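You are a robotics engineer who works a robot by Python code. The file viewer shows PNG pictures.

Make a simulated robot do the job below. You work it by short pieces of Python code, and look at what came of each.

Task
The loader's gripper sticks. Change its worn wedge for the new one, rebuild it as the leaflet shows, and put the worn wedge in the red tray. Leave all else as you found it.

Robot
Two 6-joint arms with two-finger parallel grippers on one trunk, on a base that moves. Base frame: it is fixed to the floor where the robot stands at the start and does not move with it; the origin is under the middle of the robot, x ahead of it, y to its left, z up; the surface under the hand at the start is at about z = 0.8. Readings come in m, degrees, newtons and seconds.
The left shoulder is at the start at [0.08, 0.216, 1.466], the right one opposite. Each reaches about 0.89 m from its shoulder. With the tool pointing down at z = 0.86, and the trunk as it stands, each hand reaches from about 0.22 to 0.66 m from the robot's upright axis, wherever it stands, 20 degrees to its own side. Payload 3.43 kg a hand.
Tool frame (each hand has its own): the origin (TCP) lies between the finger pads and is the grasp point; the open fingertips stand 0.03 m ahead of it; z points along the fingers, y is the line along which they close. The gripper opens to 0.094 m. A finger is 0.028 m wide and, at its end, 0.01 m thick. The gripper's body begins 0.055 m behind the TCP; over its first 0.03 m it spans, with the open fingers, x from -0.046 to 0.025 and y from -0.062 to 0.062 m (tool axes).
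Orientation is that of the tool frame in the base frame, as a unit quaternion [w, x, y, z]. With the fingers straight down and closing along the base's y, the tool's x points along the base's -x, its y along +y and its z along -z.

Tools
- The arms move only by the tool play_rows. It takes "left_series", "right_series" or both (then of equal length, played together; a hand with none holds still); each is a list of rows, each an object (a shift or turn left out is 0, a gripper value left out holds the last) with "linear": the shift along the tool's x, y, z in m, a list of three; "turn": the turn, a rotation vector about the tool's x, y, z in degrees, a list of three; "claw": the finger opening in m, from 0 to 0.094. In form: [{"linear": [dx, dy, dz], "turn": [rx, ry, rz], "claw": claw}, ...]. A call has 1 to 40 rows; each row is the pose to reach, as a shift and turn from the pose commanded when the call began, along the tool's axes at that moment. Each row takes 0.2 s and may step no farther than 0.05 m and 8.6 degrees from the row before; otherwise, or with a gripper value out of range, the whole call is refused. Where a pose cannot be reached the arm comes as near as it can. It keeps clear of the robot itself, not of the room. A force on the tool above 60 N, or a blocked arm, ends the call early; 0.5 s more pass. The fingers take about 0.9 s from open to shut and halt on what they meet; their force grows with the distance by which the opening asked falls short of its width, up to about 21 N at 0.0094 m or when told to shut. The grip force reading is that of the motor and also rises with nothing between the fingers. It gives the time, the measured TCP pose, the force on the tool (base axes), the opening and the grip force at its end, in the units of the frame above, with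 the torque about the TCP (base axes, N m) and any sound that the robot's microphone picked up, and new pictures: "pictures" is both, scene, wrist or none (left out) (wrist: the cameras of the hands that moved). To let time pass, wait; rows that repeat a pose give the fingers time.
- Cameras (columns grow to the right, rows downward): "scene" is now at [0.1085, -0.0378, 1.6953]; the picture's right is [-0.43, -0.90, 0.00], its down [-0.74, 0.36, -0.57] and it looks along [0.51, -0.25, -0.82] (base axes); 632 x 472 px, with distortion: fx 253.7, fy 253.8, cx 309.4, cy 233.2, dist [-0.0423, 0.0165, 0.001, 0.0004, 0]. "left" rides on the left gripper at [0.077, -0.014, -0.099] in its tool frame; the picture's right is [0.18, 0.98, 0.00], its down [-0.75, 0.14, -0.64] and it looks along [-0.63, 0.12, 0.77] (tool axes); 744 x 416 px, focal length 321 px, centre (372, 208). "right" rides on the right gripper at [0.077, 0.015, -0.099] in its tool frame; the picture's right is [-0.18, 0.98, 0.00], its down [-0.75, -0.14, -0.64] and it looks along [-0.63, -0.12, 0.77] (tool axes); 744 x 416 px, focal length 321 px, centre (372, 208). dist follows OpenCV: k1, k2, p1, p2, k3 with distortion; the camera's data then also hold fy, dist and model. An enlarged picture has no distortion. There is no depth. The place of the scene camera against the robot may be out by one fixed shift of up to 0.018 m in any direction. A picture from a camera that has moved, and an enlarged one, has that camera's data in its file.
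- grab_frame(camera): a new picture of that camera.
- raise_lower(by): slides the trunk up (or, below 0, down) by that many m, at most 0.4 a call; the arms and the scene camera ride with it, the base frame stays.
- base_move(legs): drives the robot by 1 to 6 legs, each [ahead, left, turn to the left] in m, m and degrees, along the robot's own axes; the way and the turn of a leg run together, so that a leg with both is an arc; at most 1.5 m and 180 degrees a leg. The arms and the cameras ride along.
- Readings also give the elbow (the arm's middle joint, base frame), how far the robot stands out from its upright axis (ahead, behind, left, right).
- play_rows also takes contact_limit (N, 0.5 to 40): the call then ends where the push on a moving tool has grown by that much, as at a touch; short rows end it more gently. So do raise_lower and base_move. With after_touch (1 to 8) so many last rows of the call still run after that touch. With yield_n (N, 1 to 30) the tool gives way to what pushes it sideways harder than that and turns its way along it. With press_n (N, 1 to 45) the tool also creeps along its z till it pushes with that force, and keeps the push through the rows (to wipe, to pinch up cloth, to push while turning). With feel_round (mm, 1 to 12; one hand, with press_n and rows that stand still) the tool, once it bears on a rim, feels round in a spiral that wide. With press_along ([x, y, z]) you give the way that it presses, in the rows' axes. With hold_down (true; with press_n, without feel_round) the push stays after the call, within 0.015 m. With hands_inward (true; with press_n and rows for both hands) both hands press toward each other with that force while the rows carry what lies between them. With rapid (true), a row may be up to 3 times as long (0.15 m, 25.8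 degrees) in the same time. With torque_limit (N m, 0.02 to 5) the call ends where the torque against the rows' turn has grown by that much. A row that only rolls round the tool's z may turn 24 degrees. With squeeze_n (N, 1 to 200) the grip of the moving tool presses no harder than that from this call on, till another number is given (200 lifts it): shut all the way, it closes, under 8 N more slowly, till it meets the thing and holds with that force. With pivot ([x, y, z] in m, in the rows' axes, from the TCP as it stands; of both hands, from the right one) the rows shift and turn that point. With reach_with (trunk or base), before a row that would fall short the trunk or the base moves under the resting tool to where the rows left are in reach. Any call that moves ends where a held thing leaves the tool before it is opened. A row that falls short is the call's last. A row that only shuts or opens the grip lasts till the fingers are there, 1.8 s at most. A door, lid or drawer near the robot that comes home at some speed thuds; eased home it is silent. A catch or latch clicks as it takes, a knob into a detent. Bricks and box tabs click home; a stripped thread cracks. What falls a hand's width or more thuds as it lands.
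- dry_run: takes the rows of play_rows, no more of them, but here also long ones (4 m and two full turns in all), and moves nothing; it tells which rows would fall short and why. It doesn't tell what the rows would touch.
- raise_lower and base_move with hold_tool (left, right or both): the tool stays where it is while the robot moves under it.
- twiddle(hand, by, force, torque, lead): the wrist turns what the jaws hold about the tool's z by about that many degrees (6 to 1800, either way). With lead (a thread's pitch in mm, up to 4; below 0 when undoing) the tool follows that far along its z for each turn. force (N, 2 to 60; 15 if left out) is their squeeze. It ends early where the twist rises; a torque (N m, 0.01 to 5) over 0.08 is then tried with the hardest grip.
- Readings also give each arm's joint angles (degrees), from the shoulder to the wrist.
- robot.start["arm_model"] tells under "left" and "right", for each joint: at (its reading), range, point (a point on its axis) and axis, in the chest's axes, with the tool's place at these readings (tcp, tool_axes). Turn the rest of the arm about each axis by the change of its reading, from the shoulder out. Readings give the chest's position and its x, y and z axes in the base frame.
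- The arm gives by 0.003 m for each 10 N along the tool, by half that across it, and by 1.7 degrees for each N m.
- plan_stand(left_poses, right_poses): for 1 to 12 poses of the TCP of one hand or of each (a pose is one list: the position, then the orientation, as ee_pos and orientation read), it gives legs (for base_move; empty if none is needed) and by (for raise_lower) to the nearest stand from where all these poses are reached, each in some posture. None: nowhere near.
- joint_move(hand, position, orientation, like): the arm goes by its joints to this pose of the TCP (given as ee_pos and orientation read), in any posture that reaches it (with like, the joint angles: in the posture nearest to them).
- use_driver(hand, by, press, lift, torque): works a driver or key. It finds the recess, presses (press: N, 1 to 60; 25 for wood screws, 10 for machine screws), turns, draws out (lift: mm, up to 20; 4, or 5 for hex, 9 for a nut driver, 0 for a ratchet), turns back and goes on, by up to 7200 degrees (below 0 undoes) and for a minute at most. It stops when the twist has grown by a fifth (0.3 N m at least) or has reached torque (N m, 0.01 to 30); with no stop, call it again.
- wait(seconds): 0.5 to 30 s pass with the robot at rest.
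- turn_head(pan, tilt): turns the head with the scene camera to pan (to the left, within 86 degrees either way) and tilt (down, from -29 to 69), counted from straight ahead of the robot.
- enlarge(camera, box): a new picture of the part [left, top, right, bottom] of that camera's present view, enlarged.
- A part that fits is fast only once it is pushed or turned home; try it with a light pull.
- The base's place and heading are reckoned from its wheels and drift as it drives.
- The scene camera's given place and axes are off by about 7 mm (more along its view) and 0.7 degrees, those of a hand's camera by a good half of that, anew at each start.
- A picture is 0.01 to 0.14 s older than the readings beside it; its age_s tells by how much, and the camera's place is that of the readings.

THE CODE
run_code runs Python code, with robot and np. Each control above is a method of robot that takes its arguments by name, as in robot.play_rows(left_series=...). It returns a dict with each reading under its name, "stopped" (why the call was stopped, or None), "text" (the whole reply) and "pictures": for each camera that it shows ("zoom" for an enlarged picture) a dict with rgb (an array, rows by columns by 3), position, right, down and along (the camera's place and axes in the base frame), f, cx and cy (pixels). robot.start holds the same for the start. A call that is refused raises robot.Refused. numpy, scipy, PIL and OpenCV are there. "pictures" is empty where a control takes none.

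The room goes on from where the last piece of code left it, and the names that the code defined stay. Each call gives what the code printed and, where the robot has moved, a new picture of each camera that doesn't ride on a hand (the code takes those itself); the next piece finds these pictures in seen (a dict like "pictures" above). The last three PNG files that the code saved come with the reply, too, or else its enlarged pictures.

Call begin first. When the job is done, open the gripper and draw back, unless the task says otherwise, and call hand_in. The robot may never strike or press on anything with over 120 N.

Request:
begin()

```text
The code runs in /workdir/runs/start0.
clock: 0.0
left_ee_pos: [0.5262, -0.0754, 1.0742]
left_orientation: [0.0, 0.0, 1.0, 0.0]
left_wrist_force: [0.0, 0.0, 0.1]
left_ft_torque: [-0.01, 0.0, 0.03]
left_gripper_width: 0.0936
left_gripper_force: 0.1
left_joint angles: [-33.1, 33.0, 0.0, 81.6, 0.0, -114.6, 33.1]
left_elbow: [0.2679, 0.0916, 1.1823]
right_ee_pos: [0.3088, -0.3414, 0.9921]
right_orientation: [0.003, 0.001, 1.0, -0.001]
right_wrist_force: [1.0, 0.4, -0.3]
right_ft_torque: [-0.01, 0.0, -0.03]
right_gripper_width: 0.0939
right_gripper_force: 0.1
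right_joint angles: [28.9, -12.9, 0.0, 126.7, 0.0, -113.6, -28.9]
right_elbow: [0.0427, -0.1919, 1.1067]
trunk travel left (down, up): [-0.797, 0.043]
robot x, y, heading: [0.0, 0.001, -0.3]
stands out: [0.58, 0.332, 0.312, 0.404]
chest position: [0.0014, -0.0006, 1.4646]
chest axes: [[1.0, 0.0, -0.0002], [0.0, 1.0, 0.0001], [0.0002, -0.0001, 1.0]]
head pan, tilt: [-25.7, 55.2]
at 0 s; pictures: scene
```

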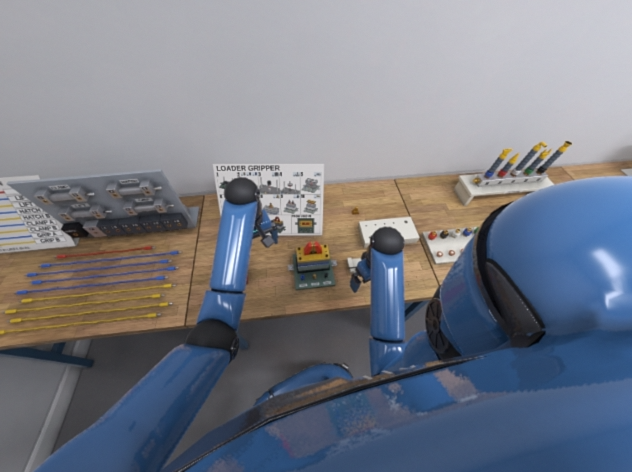

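```python
import numpy as np, json
from PIL import Image
print(robot.start.keys())
print(robot.start['arm_model'])
def save(p, name):
    Image.fromarray(np.asarray(p['rgb']).astype('uint8')).save(name)
r=robot.enlarge(camera='scene', box=[200,150,440,330])
print(r['text'])
save(r['pictures']['zoom'],'a.png')
r=robot.grab_frame(camera='left'); save(r['pictures']['left'],'l.png')
print({k:v for k,v in r['pictures']['left'].items() if k!='rgb'})
r=robot.grab_frame(camera='right'); save(r['pictures']['right'],'r.png')
```

```text
dict_keys(['stopped', 'text', 'clock', 'left_ee_pos', 'left_orientation', 'left_wrist_force', 'left_ft_torque', 'left_gripper_width', 'left_gripper_force', 'left_joint angles', 'left_elbow', 'right_ee_pos', 'right_orientation', 'right_wrist_force', 'right_ft_torque', 'right_gripper_width', 'right_gripper_force', 'right_joint angles', 'right_elbow', 'trunk travel left (down, up)', 'robot x, y, heading', 'stands out', 'chest position', 'chest axes', 'head pan, tilt', 'pictures', 'arm_model'])
{'left': {'at': [-33.09, 33.0, 0.0, 81.56, 0.0, -114.56, 33.09], 'range': [[-107.0, 107.0], [-66.0, 124.0], [0.0, 0.0], [2.0, 147.0], [-164.0, 164.0], [-115.0, 115.0], [-172.0, 172.0]], 'point': [[0.0797, 0.2158, 0.1021], [0.0797, 0.2157, 0.0002], [0.1294, 0.1834, -0.091], [0.2712, 0.091, -0.2836], [0.3615, 0.0321, -0.275], [0.526, -0.0751, -0.1852], [0.526, -0.0751, -0.2552]], 'axis': [[-0.0002, 0.0001, 1.0], [-0.546, -0.8378, 0.0], [0.0, 0.0, 0.0], [-0.546, -0.8378, 0.0], [-0.762, 0.4966, -0.4158], [-0.546, -0.8378, -0.0001], [-0.0002, 0.0, 1.0]], 'slides': [False, False, False, False, False, False, False], 'tcp': [0.5261, -0.0751, -0.3902], 'tool_axes': [[-1.0, 0.0, -0.0002], [0.0, 1.0, 0.0], [0.0002, 0.0, -1.0]]}, 'right': {'at': [28.95, -12.92, 0.0, 126.68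, -0.01, -113.56, -28.93], 'range': [[-107.0, 107.0], [-66.0, 124.0], [0.0, 0.0], [2.0, 147.0], [-164.0, 164.0], [-115.0, 115.0], [-172.0, 172.0]], 'point': [[0.0797, -0.2155, 0.1021], [0.0797, -0.2155, 0.0002], [0.0585, -0.2038, -0.1057], [0.0404, -0.1938, -0.3613], [0.1349, -0.246, -0.3542], [0.3078, -0.3417, -0.2672], [0.308, -0.3418, -0.3372]], 'axis': [[0.0002, -0.0001, -1.0], [-0.484, -0.8751, 0.0], [0.0, 0.0, 0.0], [-0.484, -0.8751, 0.0], [0.8008, -0.443, 0.4031], [-0.4841, -0.875, 0.0001], [0.0032, -0.0019, -1.0]], 'slides': [False, False, False, False, False, False, False], 'tcp': [0.3084, -0.342, -0.4722], 'tool_axes': [[-1.0, 0.0004, -0.0032], [0.0004, 1.0, -0.0019], [0.0032, -0.0019, -1.0]]}}
2.59 times; it has an f, cx and cy of its own
{'position': array([ 0.4491, -0.0889,  1.1744]), 'right': array([-1.862e-01,  9.825e-01,  6.000e-04]), 'down': array([0.7536, 0.1424, 0.6418]), 'along': array([ 0.6305,  0.12  , -0.7669]), 'f': 321.0, 'cx': 372.0, 'cy': 208.0, 'age_s': 0.052}
at 0 s; pictures: a.png, l.png, r.png
```

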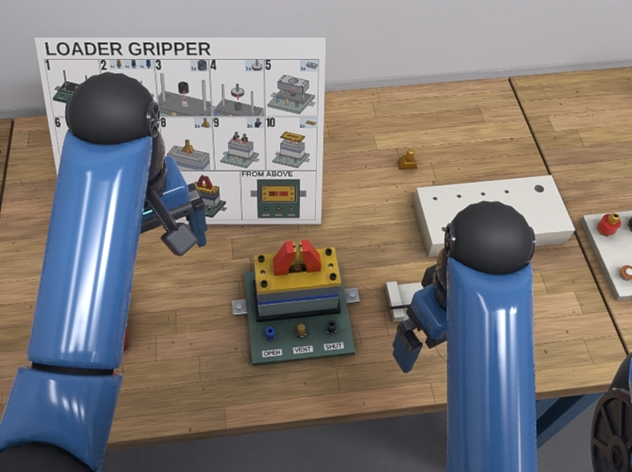

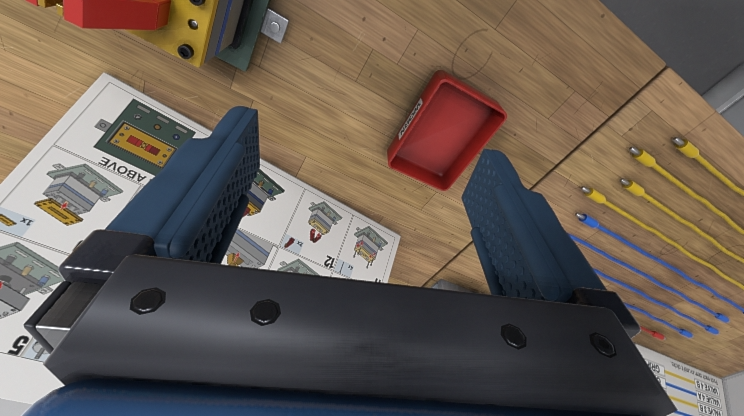

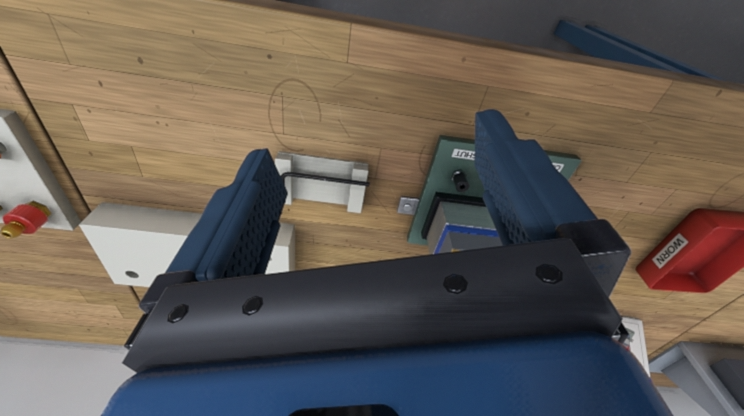

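```python
from scipy.spatial.transform import Rotation as Rot
import cv2
S={'last':robot.start}
def upd(r):
    if 'left_ee_pos' in r: S['last']=r
    return r
def q2R(q): return Rot.from_quat([q[1],q[2],q[3],q[0]]).as_matrix()
def R2q(R):
    x,y,z,w=Rot.from_matrix(R).as_quat(); return [float(w),float(x),float(y),float(z)]
def pose(h):
    r=S['last']; return np.array(r[h+'_ee_pos'],float), q2R(r[h+'_orientation'])
DOWN=np.array([[-1,0,0],[0,1,0],[0,0,-1.]])
def Rz(a): return Rot.from_euler('z',a,degrees=True).as_matrix()
def Ry(a): return Rot.from_euler('y',a,degrees=True).as_matrix()
def Rx(a): return Rot.from_euler('x',a,degrees=True).as_matrix()
def rows_to(h,p,R=None,claw=None,step=0.04,ang=7.5,minrows=1):
    p0,R0=pose(h)
    if R is None: R=R0
    d=R0.T@(np.array(p,float)-p0); rv=Rot.from_matrix(R0.T@R).as_rotvec(degrees=True)
    n=int(max(minrows,np.ceil(np.linalg.norm(d)/step),np.ceil(np.linalg.norm(rv)/ang)))
    rows=[]
    for i in range(1,n+1):
        row={'linear':(d*i/n).tolist(),'turn':(rv*i/n).tolist()}
        if claw is not None: row['claw']=claw
        rows.append(row)
    return rows
def brief(r,h):
    print(h,'t',r.get('clock'),'pos',np.round(r[h+'_ee_pos'],4).tolist(),'q',np.round(r[h+'_orientation'],4).tolist(),'F',r[h+'_wrist_force'],'T',r[h+'_ft_torque'],'w',r[h+'_gripper_width'],'gf',r[h+'_gripper_force'],'stop',r['stopped'])
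def go(h,p,R=None,claw=None,step=0.04,ang=7.5,quiet=False,minrows=1,**kw):
    rows=rows_to(h,p,R,claw,step,ang,minrows)
    assert len(rows)<=40
    r=upd(robot.play_rows(**{h+'_series':rows},**kw))
    if not quiet: brief(r,h)
    return r
def zoom(cam,box,name=None):
    r=robot.enlarge(camera=cam,box=[int(b) for b in box]); p=r['pictures']['zoom']
    if name: save(p,name)
    return p
def grab(cam,name=None):
    r=robot.grab_frame(camera=cam); p=r['pictures'][cam]
    if name: save(p,name)
    return p
r=go('left',[0.45,0.25,1.10],DOWN)
print(r['text'])
p=zoom('scene',[205,155,335,245],'a.png')
print({k:v for k,v in p.items() if k!='rgb'}, p['rgb'].shape)
```

```text
left t 0.9 pos [0.5252, -0.0644, 1.0739] q [0.0, 0.0, 1.0, 0.0] F [0.1, -0.6, 0.3] T [0.02, 0.01, 0.0] w 0.0936 gf 0.1 stop None
clock: 0.9
left_ee_pos: [0.5252, -0.0644, 1.0739]
left_orientation: [0.0, 0.0, 1.0, 0.0]
left_wrist_force: [0.1, -0.6, 0.3]
left_ft_torque: [0.02, 0.01, 0.0]
left_gripper_width: 0.0936
left_gripper_force: 0.1
left_joint angles: [-32.1, 31.7, 0.0, 83.6, 0.0, -115.3, 32.1]
left_elbow: [0.2677, 0.0969, 1.1761]
left hand out of reach, approached as far as the arm can: row 1 (row 1: joint 5 at its end (1 is at the shoulder); short by 0.026 m and 0.0 degrees)
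right_ee_pos: [0.309, -0.3418, 0.9917]
right_orientation: [0.002, 0.001, 1.0, -0.001]
right_wrist_force: [-0.4, -0.6, 0.4]
right_ft_torque: [-0.04, -0.01, -0.02]
right_gripper_width: 0.0939
right_gripper_force: 0.0
right_joint angles: [28.9, -12.9, 0.0, 126.6, 0.0, -113.5, -28.9]
right_elbow: [0.0427, -0.1919, 1.1067]
left joints allow a turn about the tool's z of: [200.0, -140.0]
trunk travel left (down, up): [-0.797, 0.043]
robot x, y, heading: [0.0, 0.001, -0.3]
stands out: [0.579, 0.332, 0.312, 0.405]
chest position: [0.0014, -0.001, 1.4646]
chest axes: [[1.0, 0.0, -0.0002], [0.0, 1.0, 0.0004], [0.0002, -0.0004, 1.0]]
head pan, tilt: [-25.7, 55.2]
{'position': array([ 0.1086, -0.0383,  1.6952]), 'right': array([-4.341e-01, -9.009e-01, -2.000e-04]), 'down': array([-0.7397,  0.3566, -0.5707]), 'along': array([ 0.5142, -0.2476, -0.8212]), 'f': 1221.3, 'cx': 508.1, 'cy': 398.0, 'age_s': 0.043} (472, 632, 3)
at 1 s; pictures: scene, a.png
```

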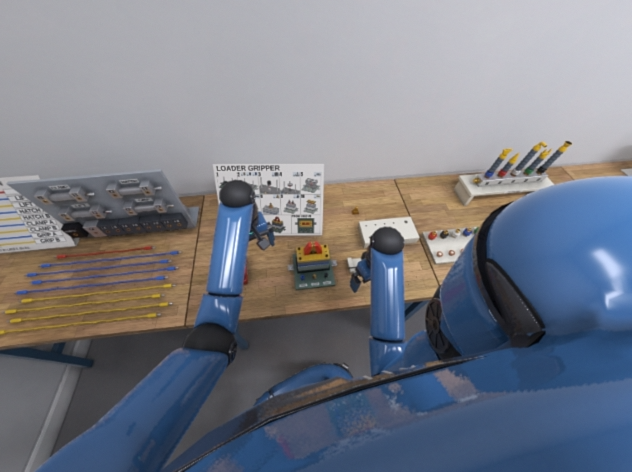

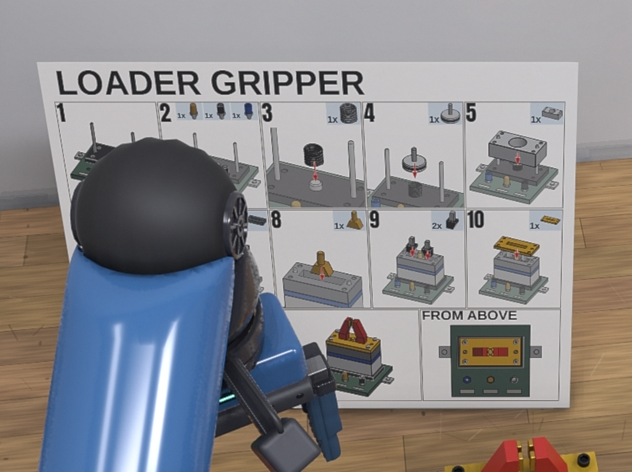

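```python
def ray(p,u,v):
    if 'dist' in p and p['dist'] is not None:
        K=np.array([[p['f'],0,p['cx']],[0,p.get('fy',p['f']),p['cy']],[0,0,1]])
        x,y=cv2.undistortPoints(np.array([[[u,v]]],float),K,np.array(p['dist'],float))[0,0]
    else:
        x,y=(u-p['cx'])/p['f'],(v-p['cy'])/p['f']
    d=np.array(p['along'])+x*np.array(p['right'])+y*np.array(p['down'])
    return np.array(p['position'],float), d/np.linalg.norm(d)
def onz(p,u,v,z):
    o,d=ray(p,u,v); return o+d*(z-o[2])/d[2]
def proj(p,X):
    d=np.array(X,float)-p['position']; z=d@p['along']
    return np.array([p['cx']+p['f']*(d@p['right'])/z, p['cy']+p['f']*(d@p['down'])/z])
def tri(obs):
    A=np.zeros((3,3));b=np.zeros(3)
    for p,u,v in obs:
        o,d=ray(p,u,v); M=np.eye(3)-np.outer(d,d); A+=M; b+=M@o
    X=np.linalg.solve(A,b)
    res=[np.linalg.norm(np.cross(X-ray(p,u,v)[0],ray(p,u,v)[1])) for p,u,v in obs]
    return X,np.round(res,4)
sc=seen['scene']; print({k:v for k,v in sc.items() if k!='rgb'})
for n,(u,v) in dict(unit=(313,272),wedge=(355,212),block=(388,232),key=(356,263),leafL=(219,235),leafR=(322,235),panelR=(197,228),edge1=(190,327),edge2=(430,298),wall=(360,183)).items():
    print(n,np.round(onz(sc,u,v,0.8),3))
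r=go('left',[0.52,0.20,1.03],DOWN)
print(r['left_joint angles'])
p=zoom('scene',[205,155,335,245],'a.png')
```

```text
{'position': array([ 0.1086, -0.0383,  1.6952]), 'right': array([-4.341e-01, -9.009e-01, -2.000e-04]), 'down': array([-0.7397,  0.3566, -0.5707]), 'along': array([ 0.5142, -0.2476, -0.8212]), 'f': 253.7, 'cx': 309.4, 'cy': 233.2, 'fy': 253.8, 'dist': array([-0.0423,  0.0165,  0.001 ,  0.0004,  0.    ]), 'model': 'radial', 'age_s': 0.043}
unit [ 0.498 -0.241  0.8  ]
wedge [ 0.685 -0.547  0.8  ]
block [ 0.527 -0.617  0.8  ]
key [ 0.459 -0.413  0.8  ]
leafL [0.83  0.046 0.8  ]
leafR [ 0.637 -0.353  0.8  ]
panelR [0.909 0.125 0.8  ]
edge1 [0.493 0.235 0.8  ]
edge2 [ 0.215 -0.582  0.8  ]
wall [ 0.835 -0.669  0.8  ]
left t 1.7 pos [0.5249, -0.0455, 1.0676] q [0.003, -0.001, 1.0, -0.002] F [0.2, -1.3, 0.5] T [0.0, 0.01, -0.03] w 0.0936 gf 0.1 stop None
[-30.4, 29.9, 0.0, 85.8, 0.0, -115.2, 30.4]
at 2 s; pictures: scene, a.png
```

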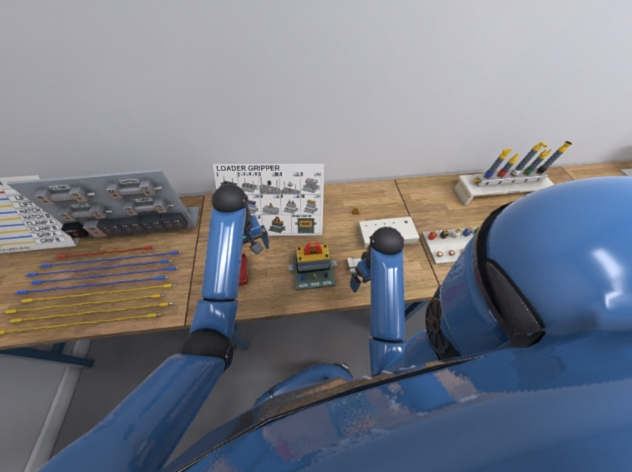

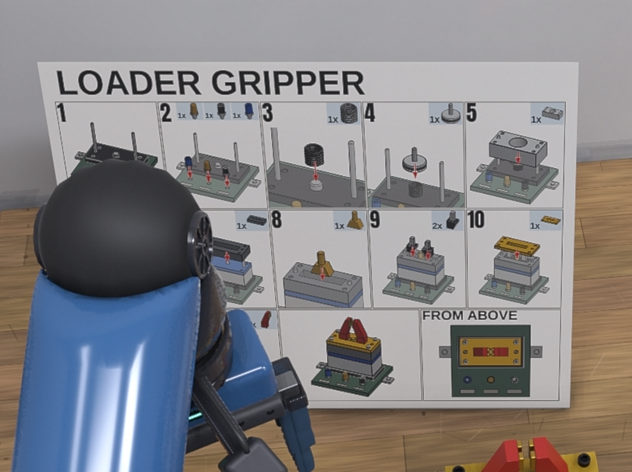

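```python
r=go('left',[0.525,-0.04,0.99],DOWN)
r=go('left',[0.53,0.22,0.98],DOWN)
print(r['left_joint angles'])
p=zoom('scene',[205,155,335,245],'a.png')
p=zoom('scene',[208,165,278,240],'b.png')
p=zoom('scene',[270,230,360,300],'c.png')
```

```text
left t 2.5 pos [0.5266, -0.042, 0.989] q [0.001, 0.0, 1.0, -0.001] F [0.7, -0.2, 0.7] T [0.02, 0.02, -0.01] w 0.0936 gf 0.0 stop None
left t 4.5 pos [0.5307, 0.2231, 0.981] q [0.001, 0.0, 1.0, -0.002] F [-0.5, 0.3, 0.6] T [-0.02, 0.03, -0.01] w 0.0936 gf 0.1 stop None
[1.0, 15.9, 0.0, 91.3, 0.2, -107.0, -1.0]
at 4 s; pictures: scene, a.png, b.png, c.png
```

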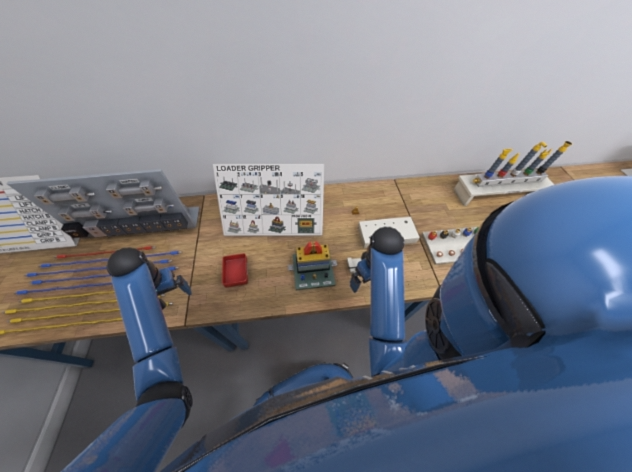

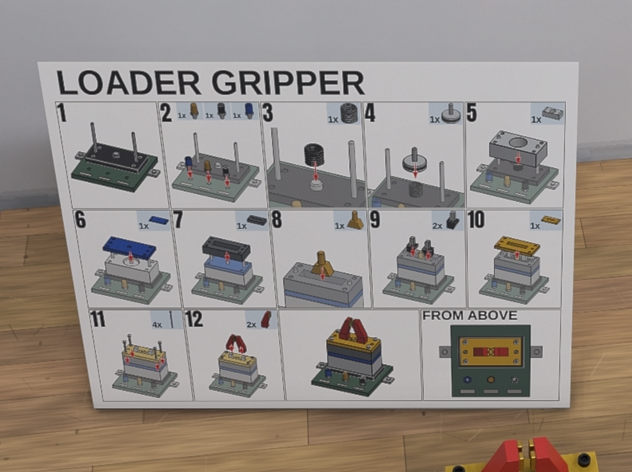

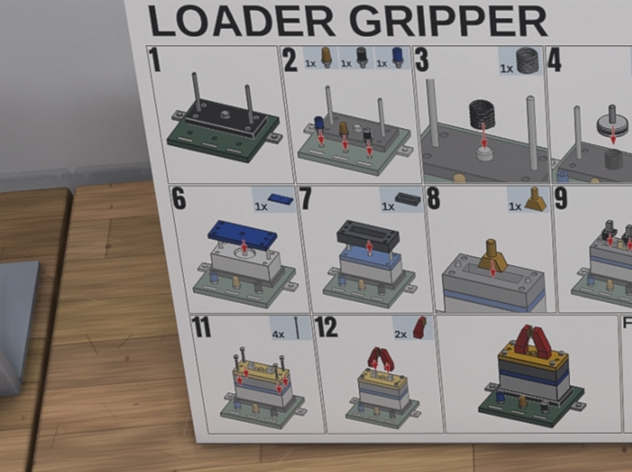

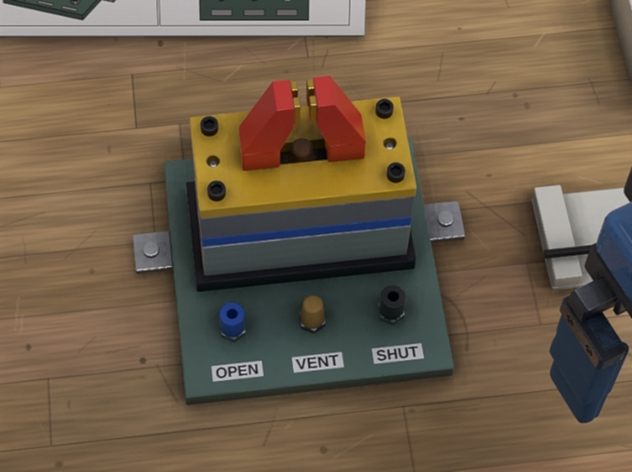

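```python
p=zoom('scene',[258,195,324,238],'a.png')
p=zoom('scene',[218,210,288,240],'b.png')
p=zoom('scene',[335,195,435,280],'c.png')
```

```text
at 4 s; pictures: a.png, b.png, c.png
```

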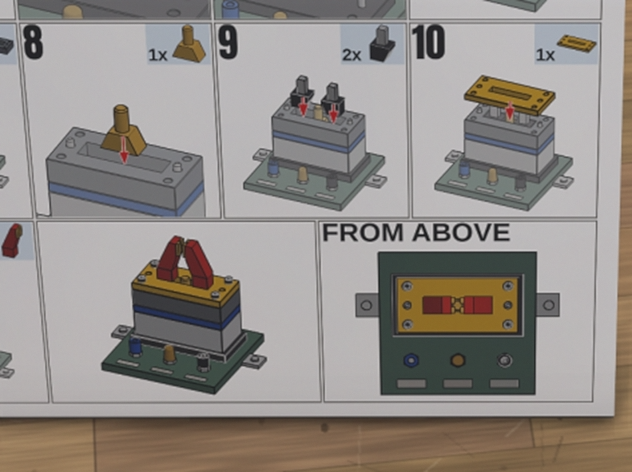

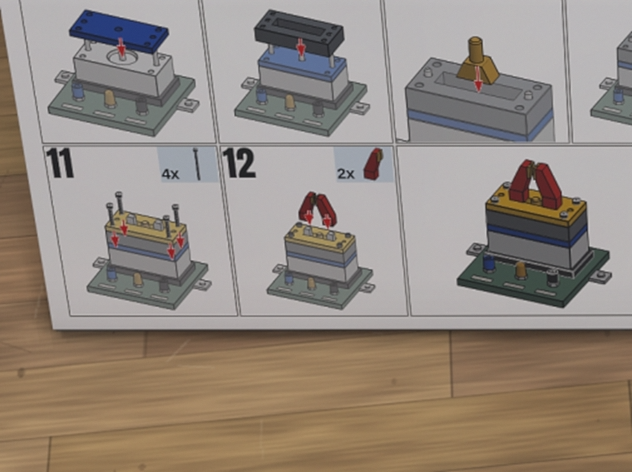

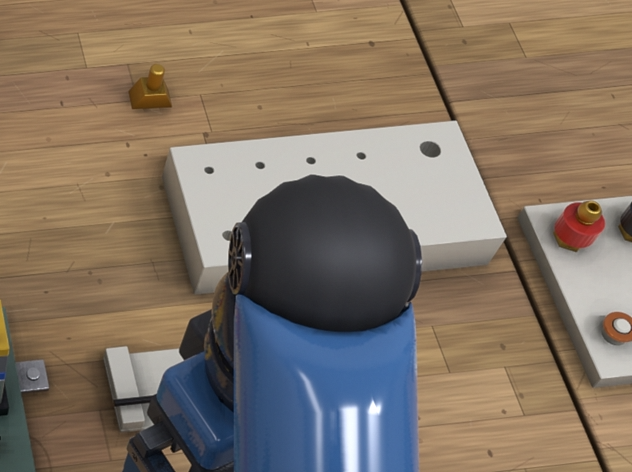

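```python
r=go('right',[0.20,-0.52,0.98],Rz(-19)@DOWN)
print(r['right_joint angles'])
p=zoom('scene',[335,195,435,280],'a.png')
p=zoom('scene',[400,130,600,280],'b.png')
p=grab('right','c.png')
```

```text
right t 6.2 pos [0.1978, -0.5185, 0.9817] q [-0.001, 0.163, 0.987, 0.0] F [-0.7, 0.3, -0.2] T [0.0, -0.01, 0.01] w 0.0939 gf 0.0 stop None
[68.8, -3.0, 0.0, 115.0, -0.1, -112.1, -50.1]
at 6 s; pictures: scene, a.png, b.png, c.png
```

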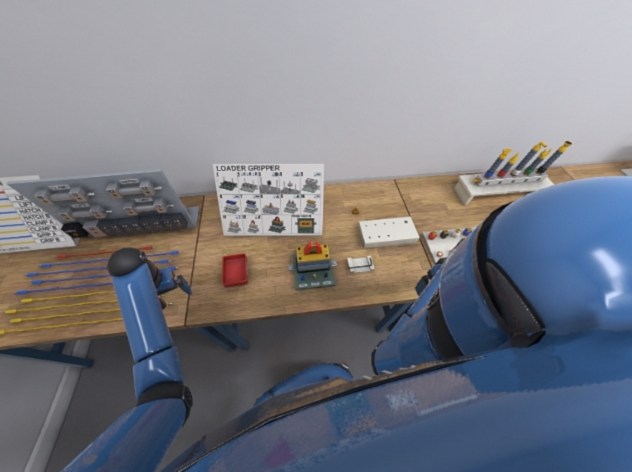

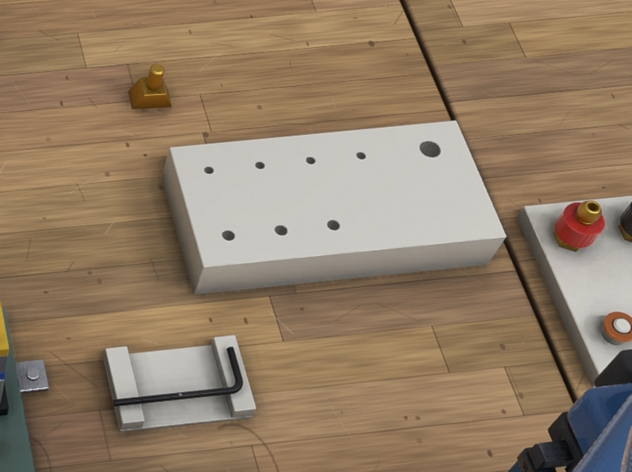

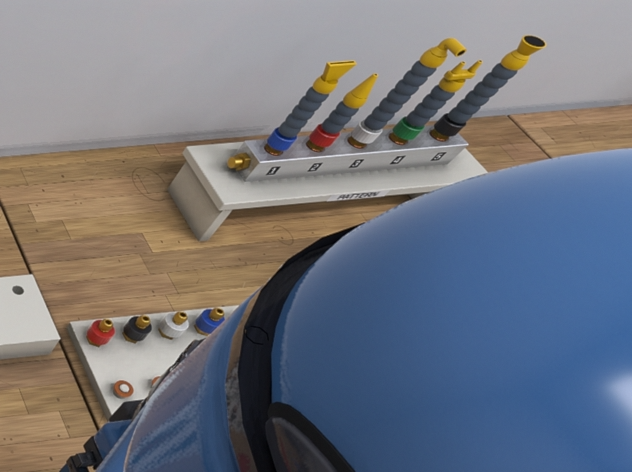

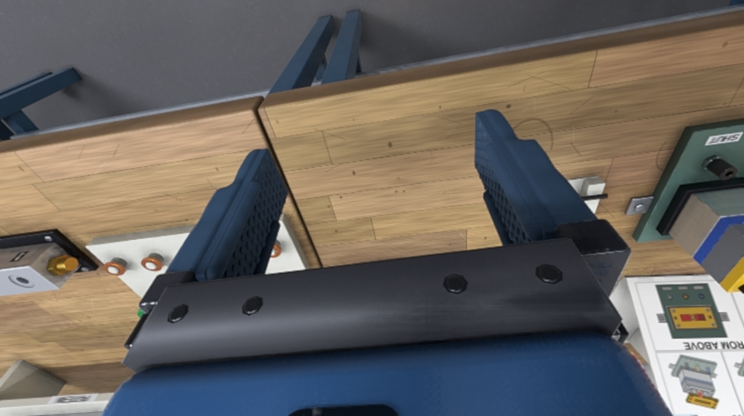

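```python
sc=seen['scene']
pz=zoom('scene',[230,280,430,420],'a.png')
p=zoom('scene',[270,230,360,300])
# green plate corners (top) in zoom
for z in (0.808,):
    A=onz(p,186,398,z);B=onz(p,453,369,z);C=onz(p,165,161,z)
    print(A,B,C,np.degrees(np.arctan2(*(A-B)[1::-1]))-90,np.linalg.norm(A-B),np.linalg.norm(A-C),np.degrees(np.arctan2(*(C-A)[1::-1])))
def P(x,y,z,yaw=-19): return [x,y,z]+R2q(Rz(yaw)@DOWN)
r=robot.plan_stand(left_poses=[P(0.5,-0.24,0.9),P(0.46,-0.41,0.83),P(0.6,0.02,0.85)],right_poses=[P(0.5,-0.24,0.9),P(0.5,-0.24,1.02),P(0.46,-0.41,0.83),P(0.53,-0.62,0.86),P(0.685,-0.547,0.83)])
print(r['text'])
```

```text
[ 0.45945186 -0.15046646  0.808     ] [ 0.41070717 -0.29080196  0.808     ] [ 0.60200361 -0.20004987  0.808     ] -19.154360095612574 0.14856007643576935 0.15092885110508863 -19.179076390081796
legs: None
by: None
at 6 s; pictures: scene, a.png
```

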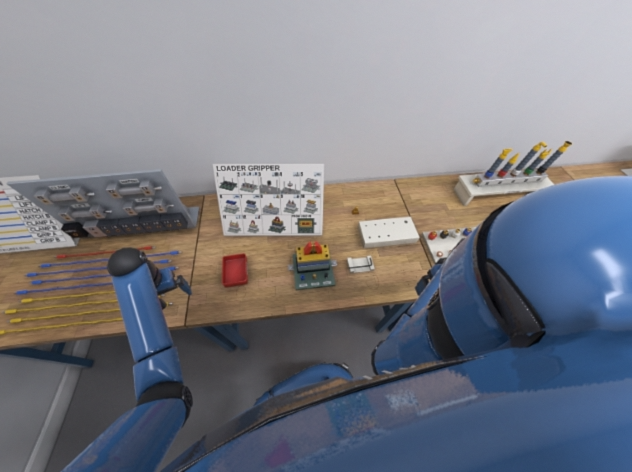

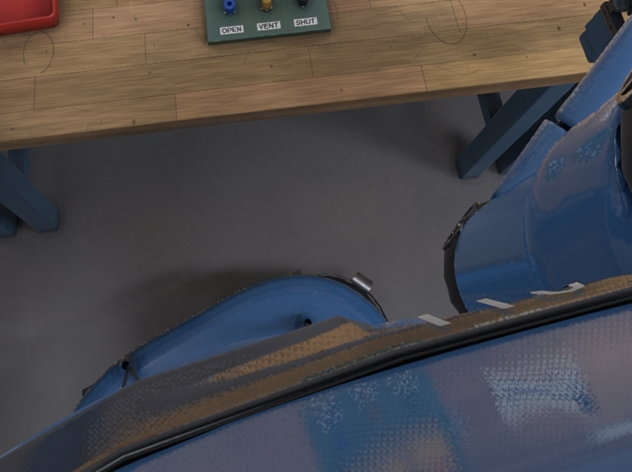

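```python
print(onz(sc,330,363,0.3), onz(sc,243,352,0.0), onz(sc,378,335,0.0))
r=go('left',[0.42,0.24,0.98],DOWN)
r=upd(robot.base_move(legs=[[0,0,-18.9],[0.11,-0.085,0]]))
print(r['text'])
```

```text
[ 0.2299978  -0.20999613  0.3       ] [0.54284597 0.2091584  0.        ] [ 0.26491244 -0.60095392  0.        ]
left t 7.4 pos [0.4187, 0.2399, 0.9814] q [-0.002, 0.0, 1.0, 0.001] F [-0.2, 0.0, -0.2] T [-0.02, -0.01, 0.02] w 0.0936 gf 0.0 stop None
clock: 10.5
left_ee_pos: [0.5507, -0.0261, 0.9834]
left_orientation: [-0.003, 0.165, 0.986, 0.002]
left_wrist_force: [-0.3, -0.9, 0.4]
left_ft_torque: [0.02, 0.0, 0.01]
left_gripper_width: 0.0936
left_gripper_force: 0.1
left_joint angles: [4.0, -0.9, 0.0, 113.0, -0.1, -112.3, -4.0]
left_elbow: [0.2531, 0.0573, 1.1047]
right_ee_pos: [0.0974, -0.6723, 0.9798]
right_orientation: [-0.002, 0.322, 0.947, 0.0]
right_wrist_force: [0.7, -0.6, 0.4]
right_ft_torque: [0.0, 0.02, 0.0]
right_gripper_width: 0.0939
right_gripper_force: 0.0
right_joint angles: [68.8, -3.0, 0.0, 115.0, -0.1, -112.0, -50.1]
right_elbow: [0.086, -0.3627, 1.1028]
trunk travel left (down, up): [-0.797, 0.043]
robot x, y, heading: [0.0772, -0.1169, -19.0]
stands out: [0.466, 0.406, 0.37, 0.584]
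chest position: [0.0786, -0.1184, 1.4631]
chest axes: [[0.9458, -0.3247, -0.0014], [0.3247, 0.9458, 0.0009], [0.0011, -0.0013, 1.0]]
head pan, tilt: [-25.7, 55.2]
at 11 s; pictures: scene
```

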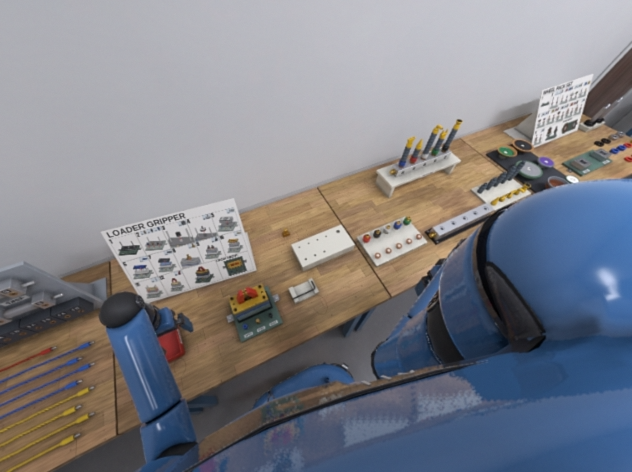

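```python
r=upd(robot.turn_head(pan=-3,tilt=60))
sc=r['pictures']['scene']
print({k:v for k,v in sc.items() if k!='rgb'})
YAW=-19.1
RB=Rz(YAW)
def B(u,v,z): return RB@np.array([u,v,z],float)
def toB(X): return RB.T@np.array(X,float)
def zoom_at(cam,X,half,name=None,p=None):
    if p is None: p=grab(cam)
    c=proj(p,X); H,W=p['rgb'].shape[:2]
    hw=half; hh=half*H/W
    l=max(0,min(W-2*hw,c[0]-hw)); t=max(0,min(H-2*hh,c[1]-hh))
    return zoom(cam,[round(l),round(t),round(l+2*hw),round(t+2*hh)],name)
z1=zoom_at('scene',B(0.56,-0.066,0.85),45,'a.png')
z2=zoom_at('scene',B(0.76,0.05,0.87),52,'b.png')
```

```text
{'position': array([ 0.1795, -0.1556,  1.6884]), 'right': array([-3.731e-01, -9.278e-01, -2.000e-04]), 'down': array([-0.8029,  0.323 , -0.501 ]), 'along': array([ 0.4649, -0.1868, -0.8654]), 'f': 253.7, 'cx': 309.4, 'cy': 233.2, 'fy': 253.8, 'dist': array([-0.0423,  0.0165,  0.001 ,  0.0004,  0.    ]), 'model': 'radial', 'age_s': 0.026}
at 12 s; pictures: scene, a.png, b.png
```

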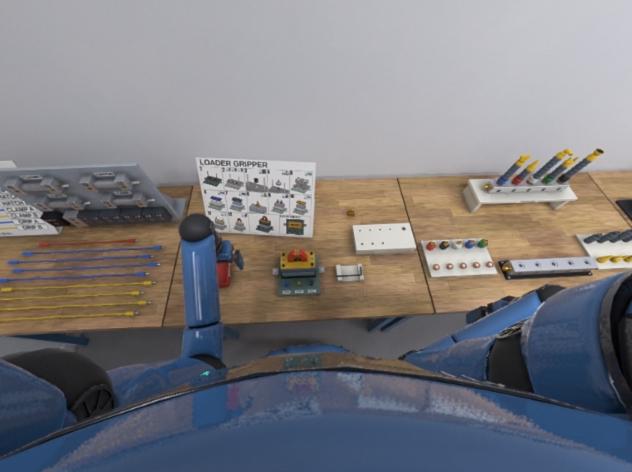

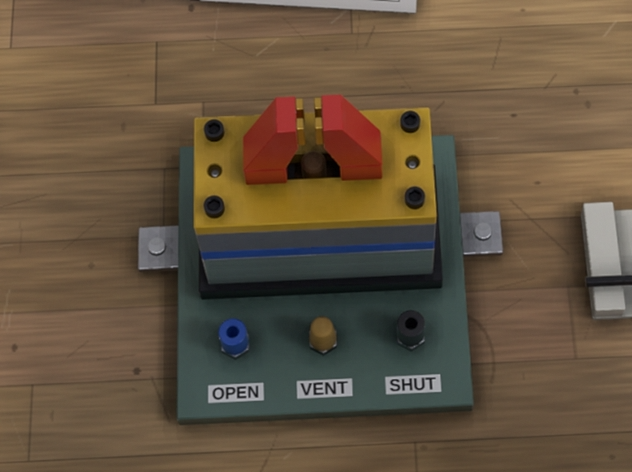

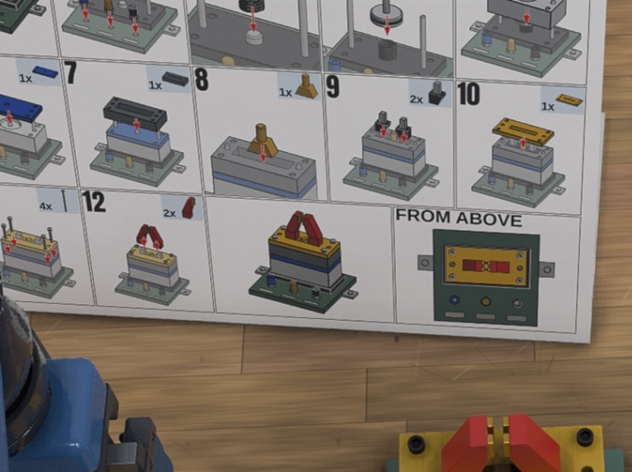

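```python
def RD(yaw=0,tilt=0,roll=0): return RB@Rz(yaw)@Ry(-tilt)@Rx(roll)@DOWN
r=go('left',B(0.60,0.09,0.99),RD(0,35))
print(r['left_joint angles'])
pl=grab('left','a.png')
```

```text
left t 13.2 pos [0.5939, -0.1112, 0.9889] q [0.295, 0.159, 0.941, -0.049] F [0.1, 1.2, 0.9] T [0.01, 0.0, -0.01] w 0.0936 gf 0.0 stop None
[-8.4, -9.1, 0.0, 115.9, -5.0, -72.2, 8.2]
at 13 s; pictures: scene, a.png
```

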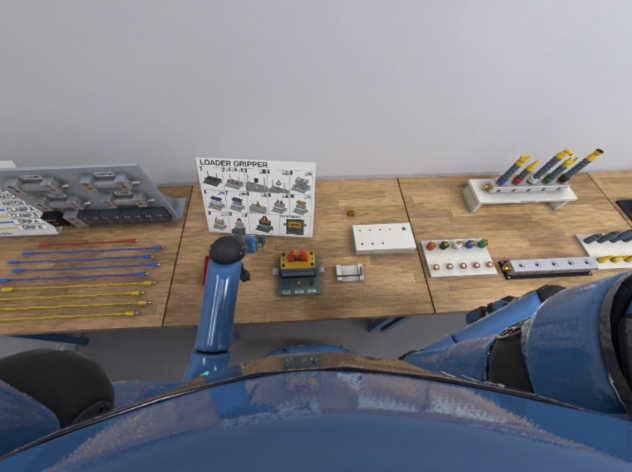

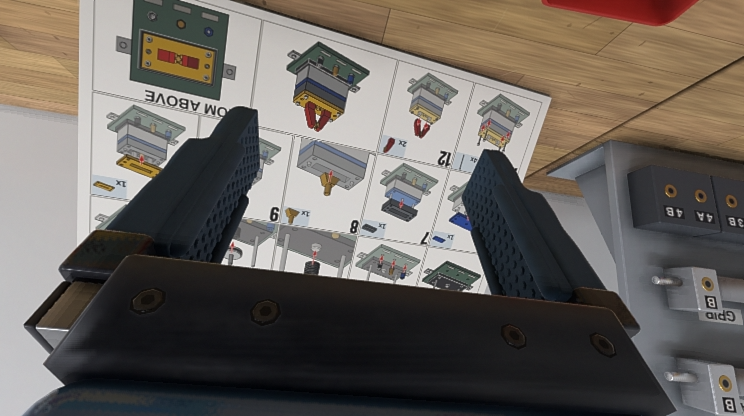

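```python
def saver(p,name):
    Image.fromarray(np.asarray(p['rgb'])[::-1,::-1].astype('uint8')).save(name)
a=zoom('left',[370,55,545,175]); saver(a,'a.png')
b=zoom('left',[80,0,380,140]); saver(b,'b.png')
r=go('left',B(0.61,0.02,1.0),RD(0,42))
pl=grab('left','c.png')
```

```text
left t 14.2 pos [0.5853, -0.1784, 1.0011] q [0.356, 0.153, 0.92, -0.061] F [0.3, 0.2, 0.7] T [0.03, 0.03, -0.01] w 0.0936 gf 0.0 stop None
at 14 s; pictures: scene, a.png, b.png, c.png
```

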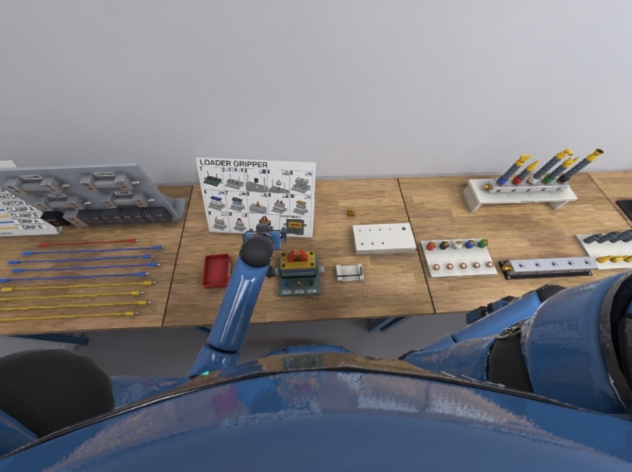

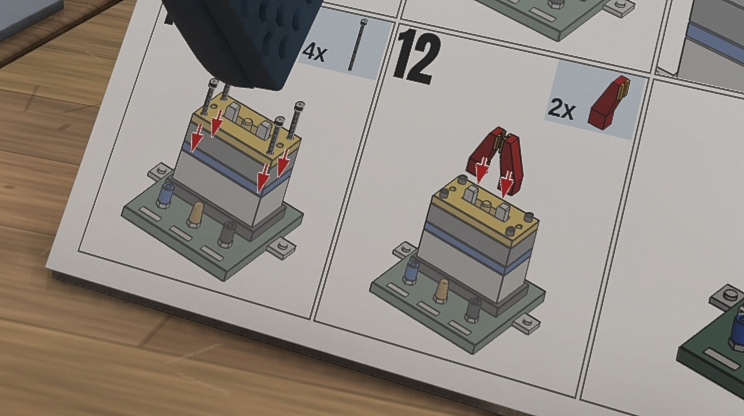

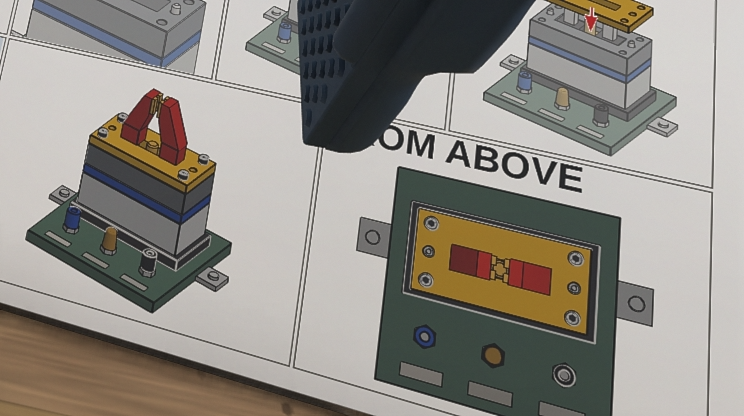

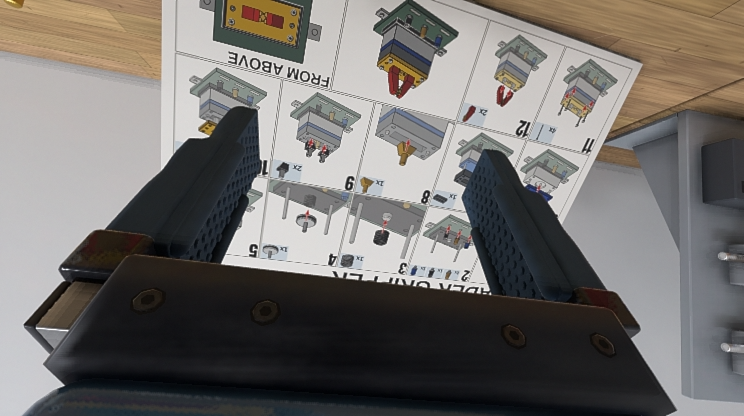

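```python
a=zoom('left',[255,85,460,205]); saver(a,'a.png')
b=zoom('left',[260,100,385,190]); saver(b,'b.png')
c=zoom('left',[455,35,640,150]); saver(c,'c.png')
```

```text
at 14 s; pictures: a.png, b.png, c.png
```

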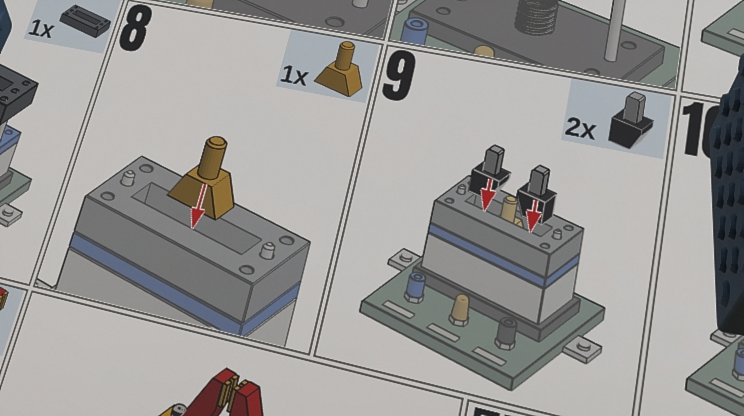

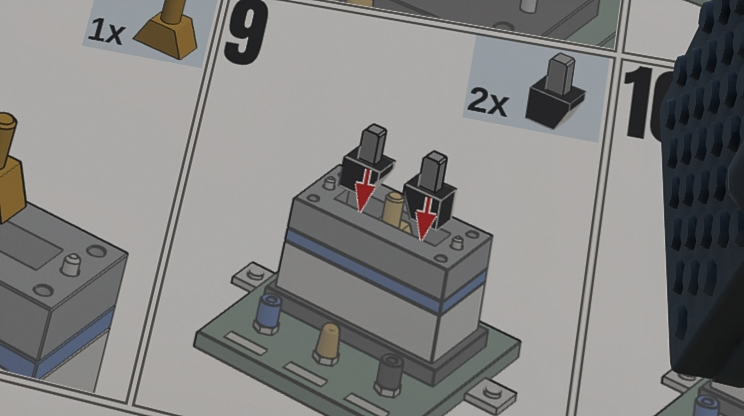

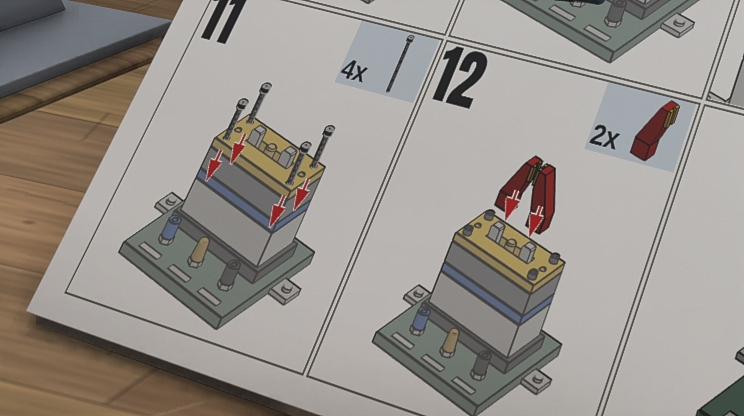

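```python
for n,a,b in [('FL',(217,189),(213,205)),('BR',(385,107),(410,119)),('FR',(396,171),(414,196)),('BL',(209,124),(213,129)),('fing',(322,79),(333,98)),('plate',(186,398),(178,418))]:
    X,res=tri([(p,*a),(z1,*b)]); print(n,np.round(toB(X),4),res)
r=go('left',B(0.52,0.22,0.99),RD(0,10))
r=go('right',B(0.49,-0.30,1.0),RD(0,5))
print(r['right_joint angles'])
pr=grab('right','a.png')
```

```text
FL [ 0.5488 -0.0186  0.9201] [0.0001 0.0001]
BR [ 0.5896 -0.1128  0.918 ] [0.0001 0.0001]
FR [ 0.549  -0.1124  0.9194] [0.0002 0.0002]
BL [ 0.5879 -0.0183  0.9206] [0.0004 0.0004]
fing [ 0.5771 -0.0765  0.9704] [0.0008 0.0008]
plate [0.4798 0.008  0.8163] [0.0002 0.0002]
left t 15.9 pos [0.5639, 0.0343, 0.9916] q [0.085, 0.166, 0.982, -0.018] F [-0.3, 1.1, 0.9] T [-0.01, 0.0, -0.01] w 0.0936 gf 0.2 stop None
right t 18.2 pos [0.3656, -0.4461, 0.9996] q [0.044, 0.167, 0.985, -0.007] F [-0.8, 0.7, 0.2] T [-0.02, 0.0, 0.0] w 0.0939 gf 0.0 stop None
[0.6, -9.1, 0.0, 124.3, 0.0, -110.0, -0.4]
at 18 s; pictures: scene, a.png
```

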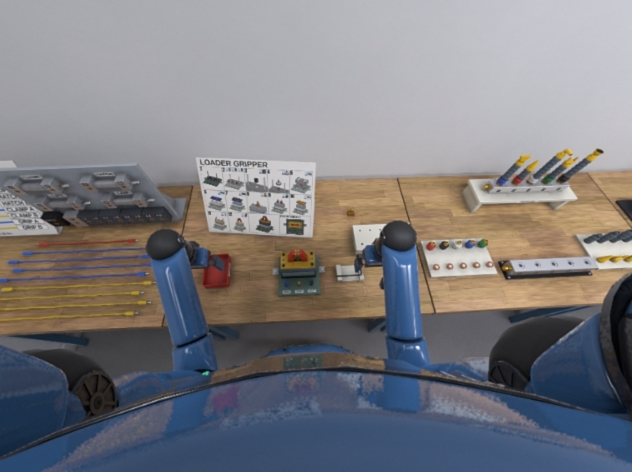

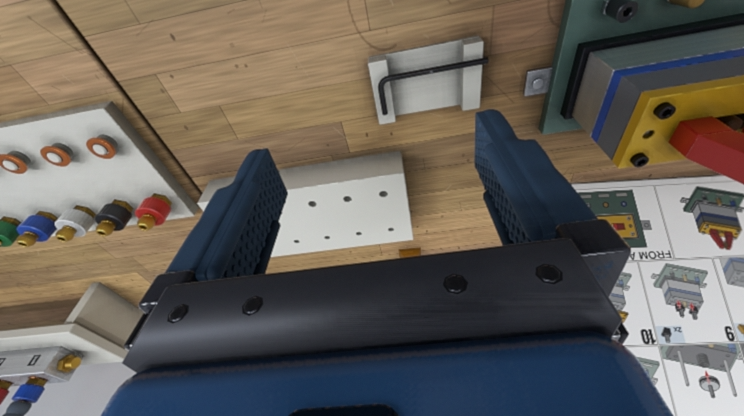

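```python
r=upd(robot.raise_lower(by=0.04)); print(r['chest position'], r['right_ee_pos'])
CAM={'left':dict(t=np.array([0.077,-0.014,-0.099])),'right':dict(t=np.array([0.077,0.015,-0.099]))}
def view(h):
    r=upd(robot.wait(seconds=0.5))
    p=grab(h); p=dict(p); p['tcp']=np.array(r[h+'_ee_pos']); p['q']=r[h+'_orientation']; p['hand']=h
    return p
views=[]
c=np.array([0.685,-0.385])
def look_pose(c,z,yaw,tilt=0,back=0.0):
    R=RD(yaw,tilt)
    return B(c[0],c[1],z)+RB@Rz(yaw)@np.array([-back,0,0]),R
for z,yaw,tilt,back in [(0.97,0,0,0.02),(0.92,0,0,0.0),(0.96,45,0,0.02),(0.96,90,0,0.02)]:
    P_,R_=look_pose(c,z,yaw,tilt,back)
    r=go('right',P_,R_)
    views.append(view('right'))
def mosaic(ps,name,cols=2,flip=False,scale=1):
    ims=[np.asarray(p['rgb'] if isinstance(p,dict) else p).astype('uint8') for p in ps]
    if flip: ims=[i[::-1,::-1] for i in ims]
    H=max(i.shape[0] for i in ims);W=max(i.shape[1] for i in ims)
    rows=(len(ims)+cols-1)//cols
    M=np.zeros((rows*H,cols*W,3),'uint8')
    for k,i in enumerate(ims): M[k//cols*H:k//cols*H+i.shape[0],k%cols*W:k%cols*W+i.shape[1]]=i
    im=Image.fromarray(M)
    if scale!=1: im=im.resize((int(im.width*scale),int(im.height*scale)),Image.LANCZOS)
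    im.save(name)
mosaic(views,'a.png')
print(S['last']['right_orientation'], views[-1]['position'], repr(views[-1]['along']))
```

```text
[0.0774, -0.1158, 1.505] [0.3659, -0.4457, 1.0378]
right t 21.2 pos [0.5022, -0.5833, 0.9718] q [-0.001, 0.166, 0.986, -0.001] F [0.1, -0.7, 0.8] T [-0.01, 0.01, 0.01] w 0.0939 gf 0.1 stop None
right t 22.7 pos [0.5205, -0.5851, 0.9203] q [-0.001, 0.166, 0.986, -0.001] F [-0.2, -0.1, -0.2] T [-0.04, -0.01, -0.03] w 0.0939 gf 0.0 stop None
right t 25.0 pos [0.503, -0.5988, 0.9604] q [0.001, -0.225, 0.974, 0.004] F [0.2, -0.5, 0.1] T [0.0, -0.04, 0.0] w 0.0939 gf 0.1 stop None
right t 27.3 pos [0.5142, -0.6066, 0.9594] q [0.001, -0.581, 0.814, 0.0] F [0.0, 0.5, 0.1] T [0.0, -0.02, 0.0] w 0.0939 gf 0.1 stop None
[0.0, -0.58, 0.815, -0.001] [ 0.4748 -0.6741  1.058 ] array([ 0.3196,  0.5568, -0.7667])
at 28 s; pictures: scene, a.png
```

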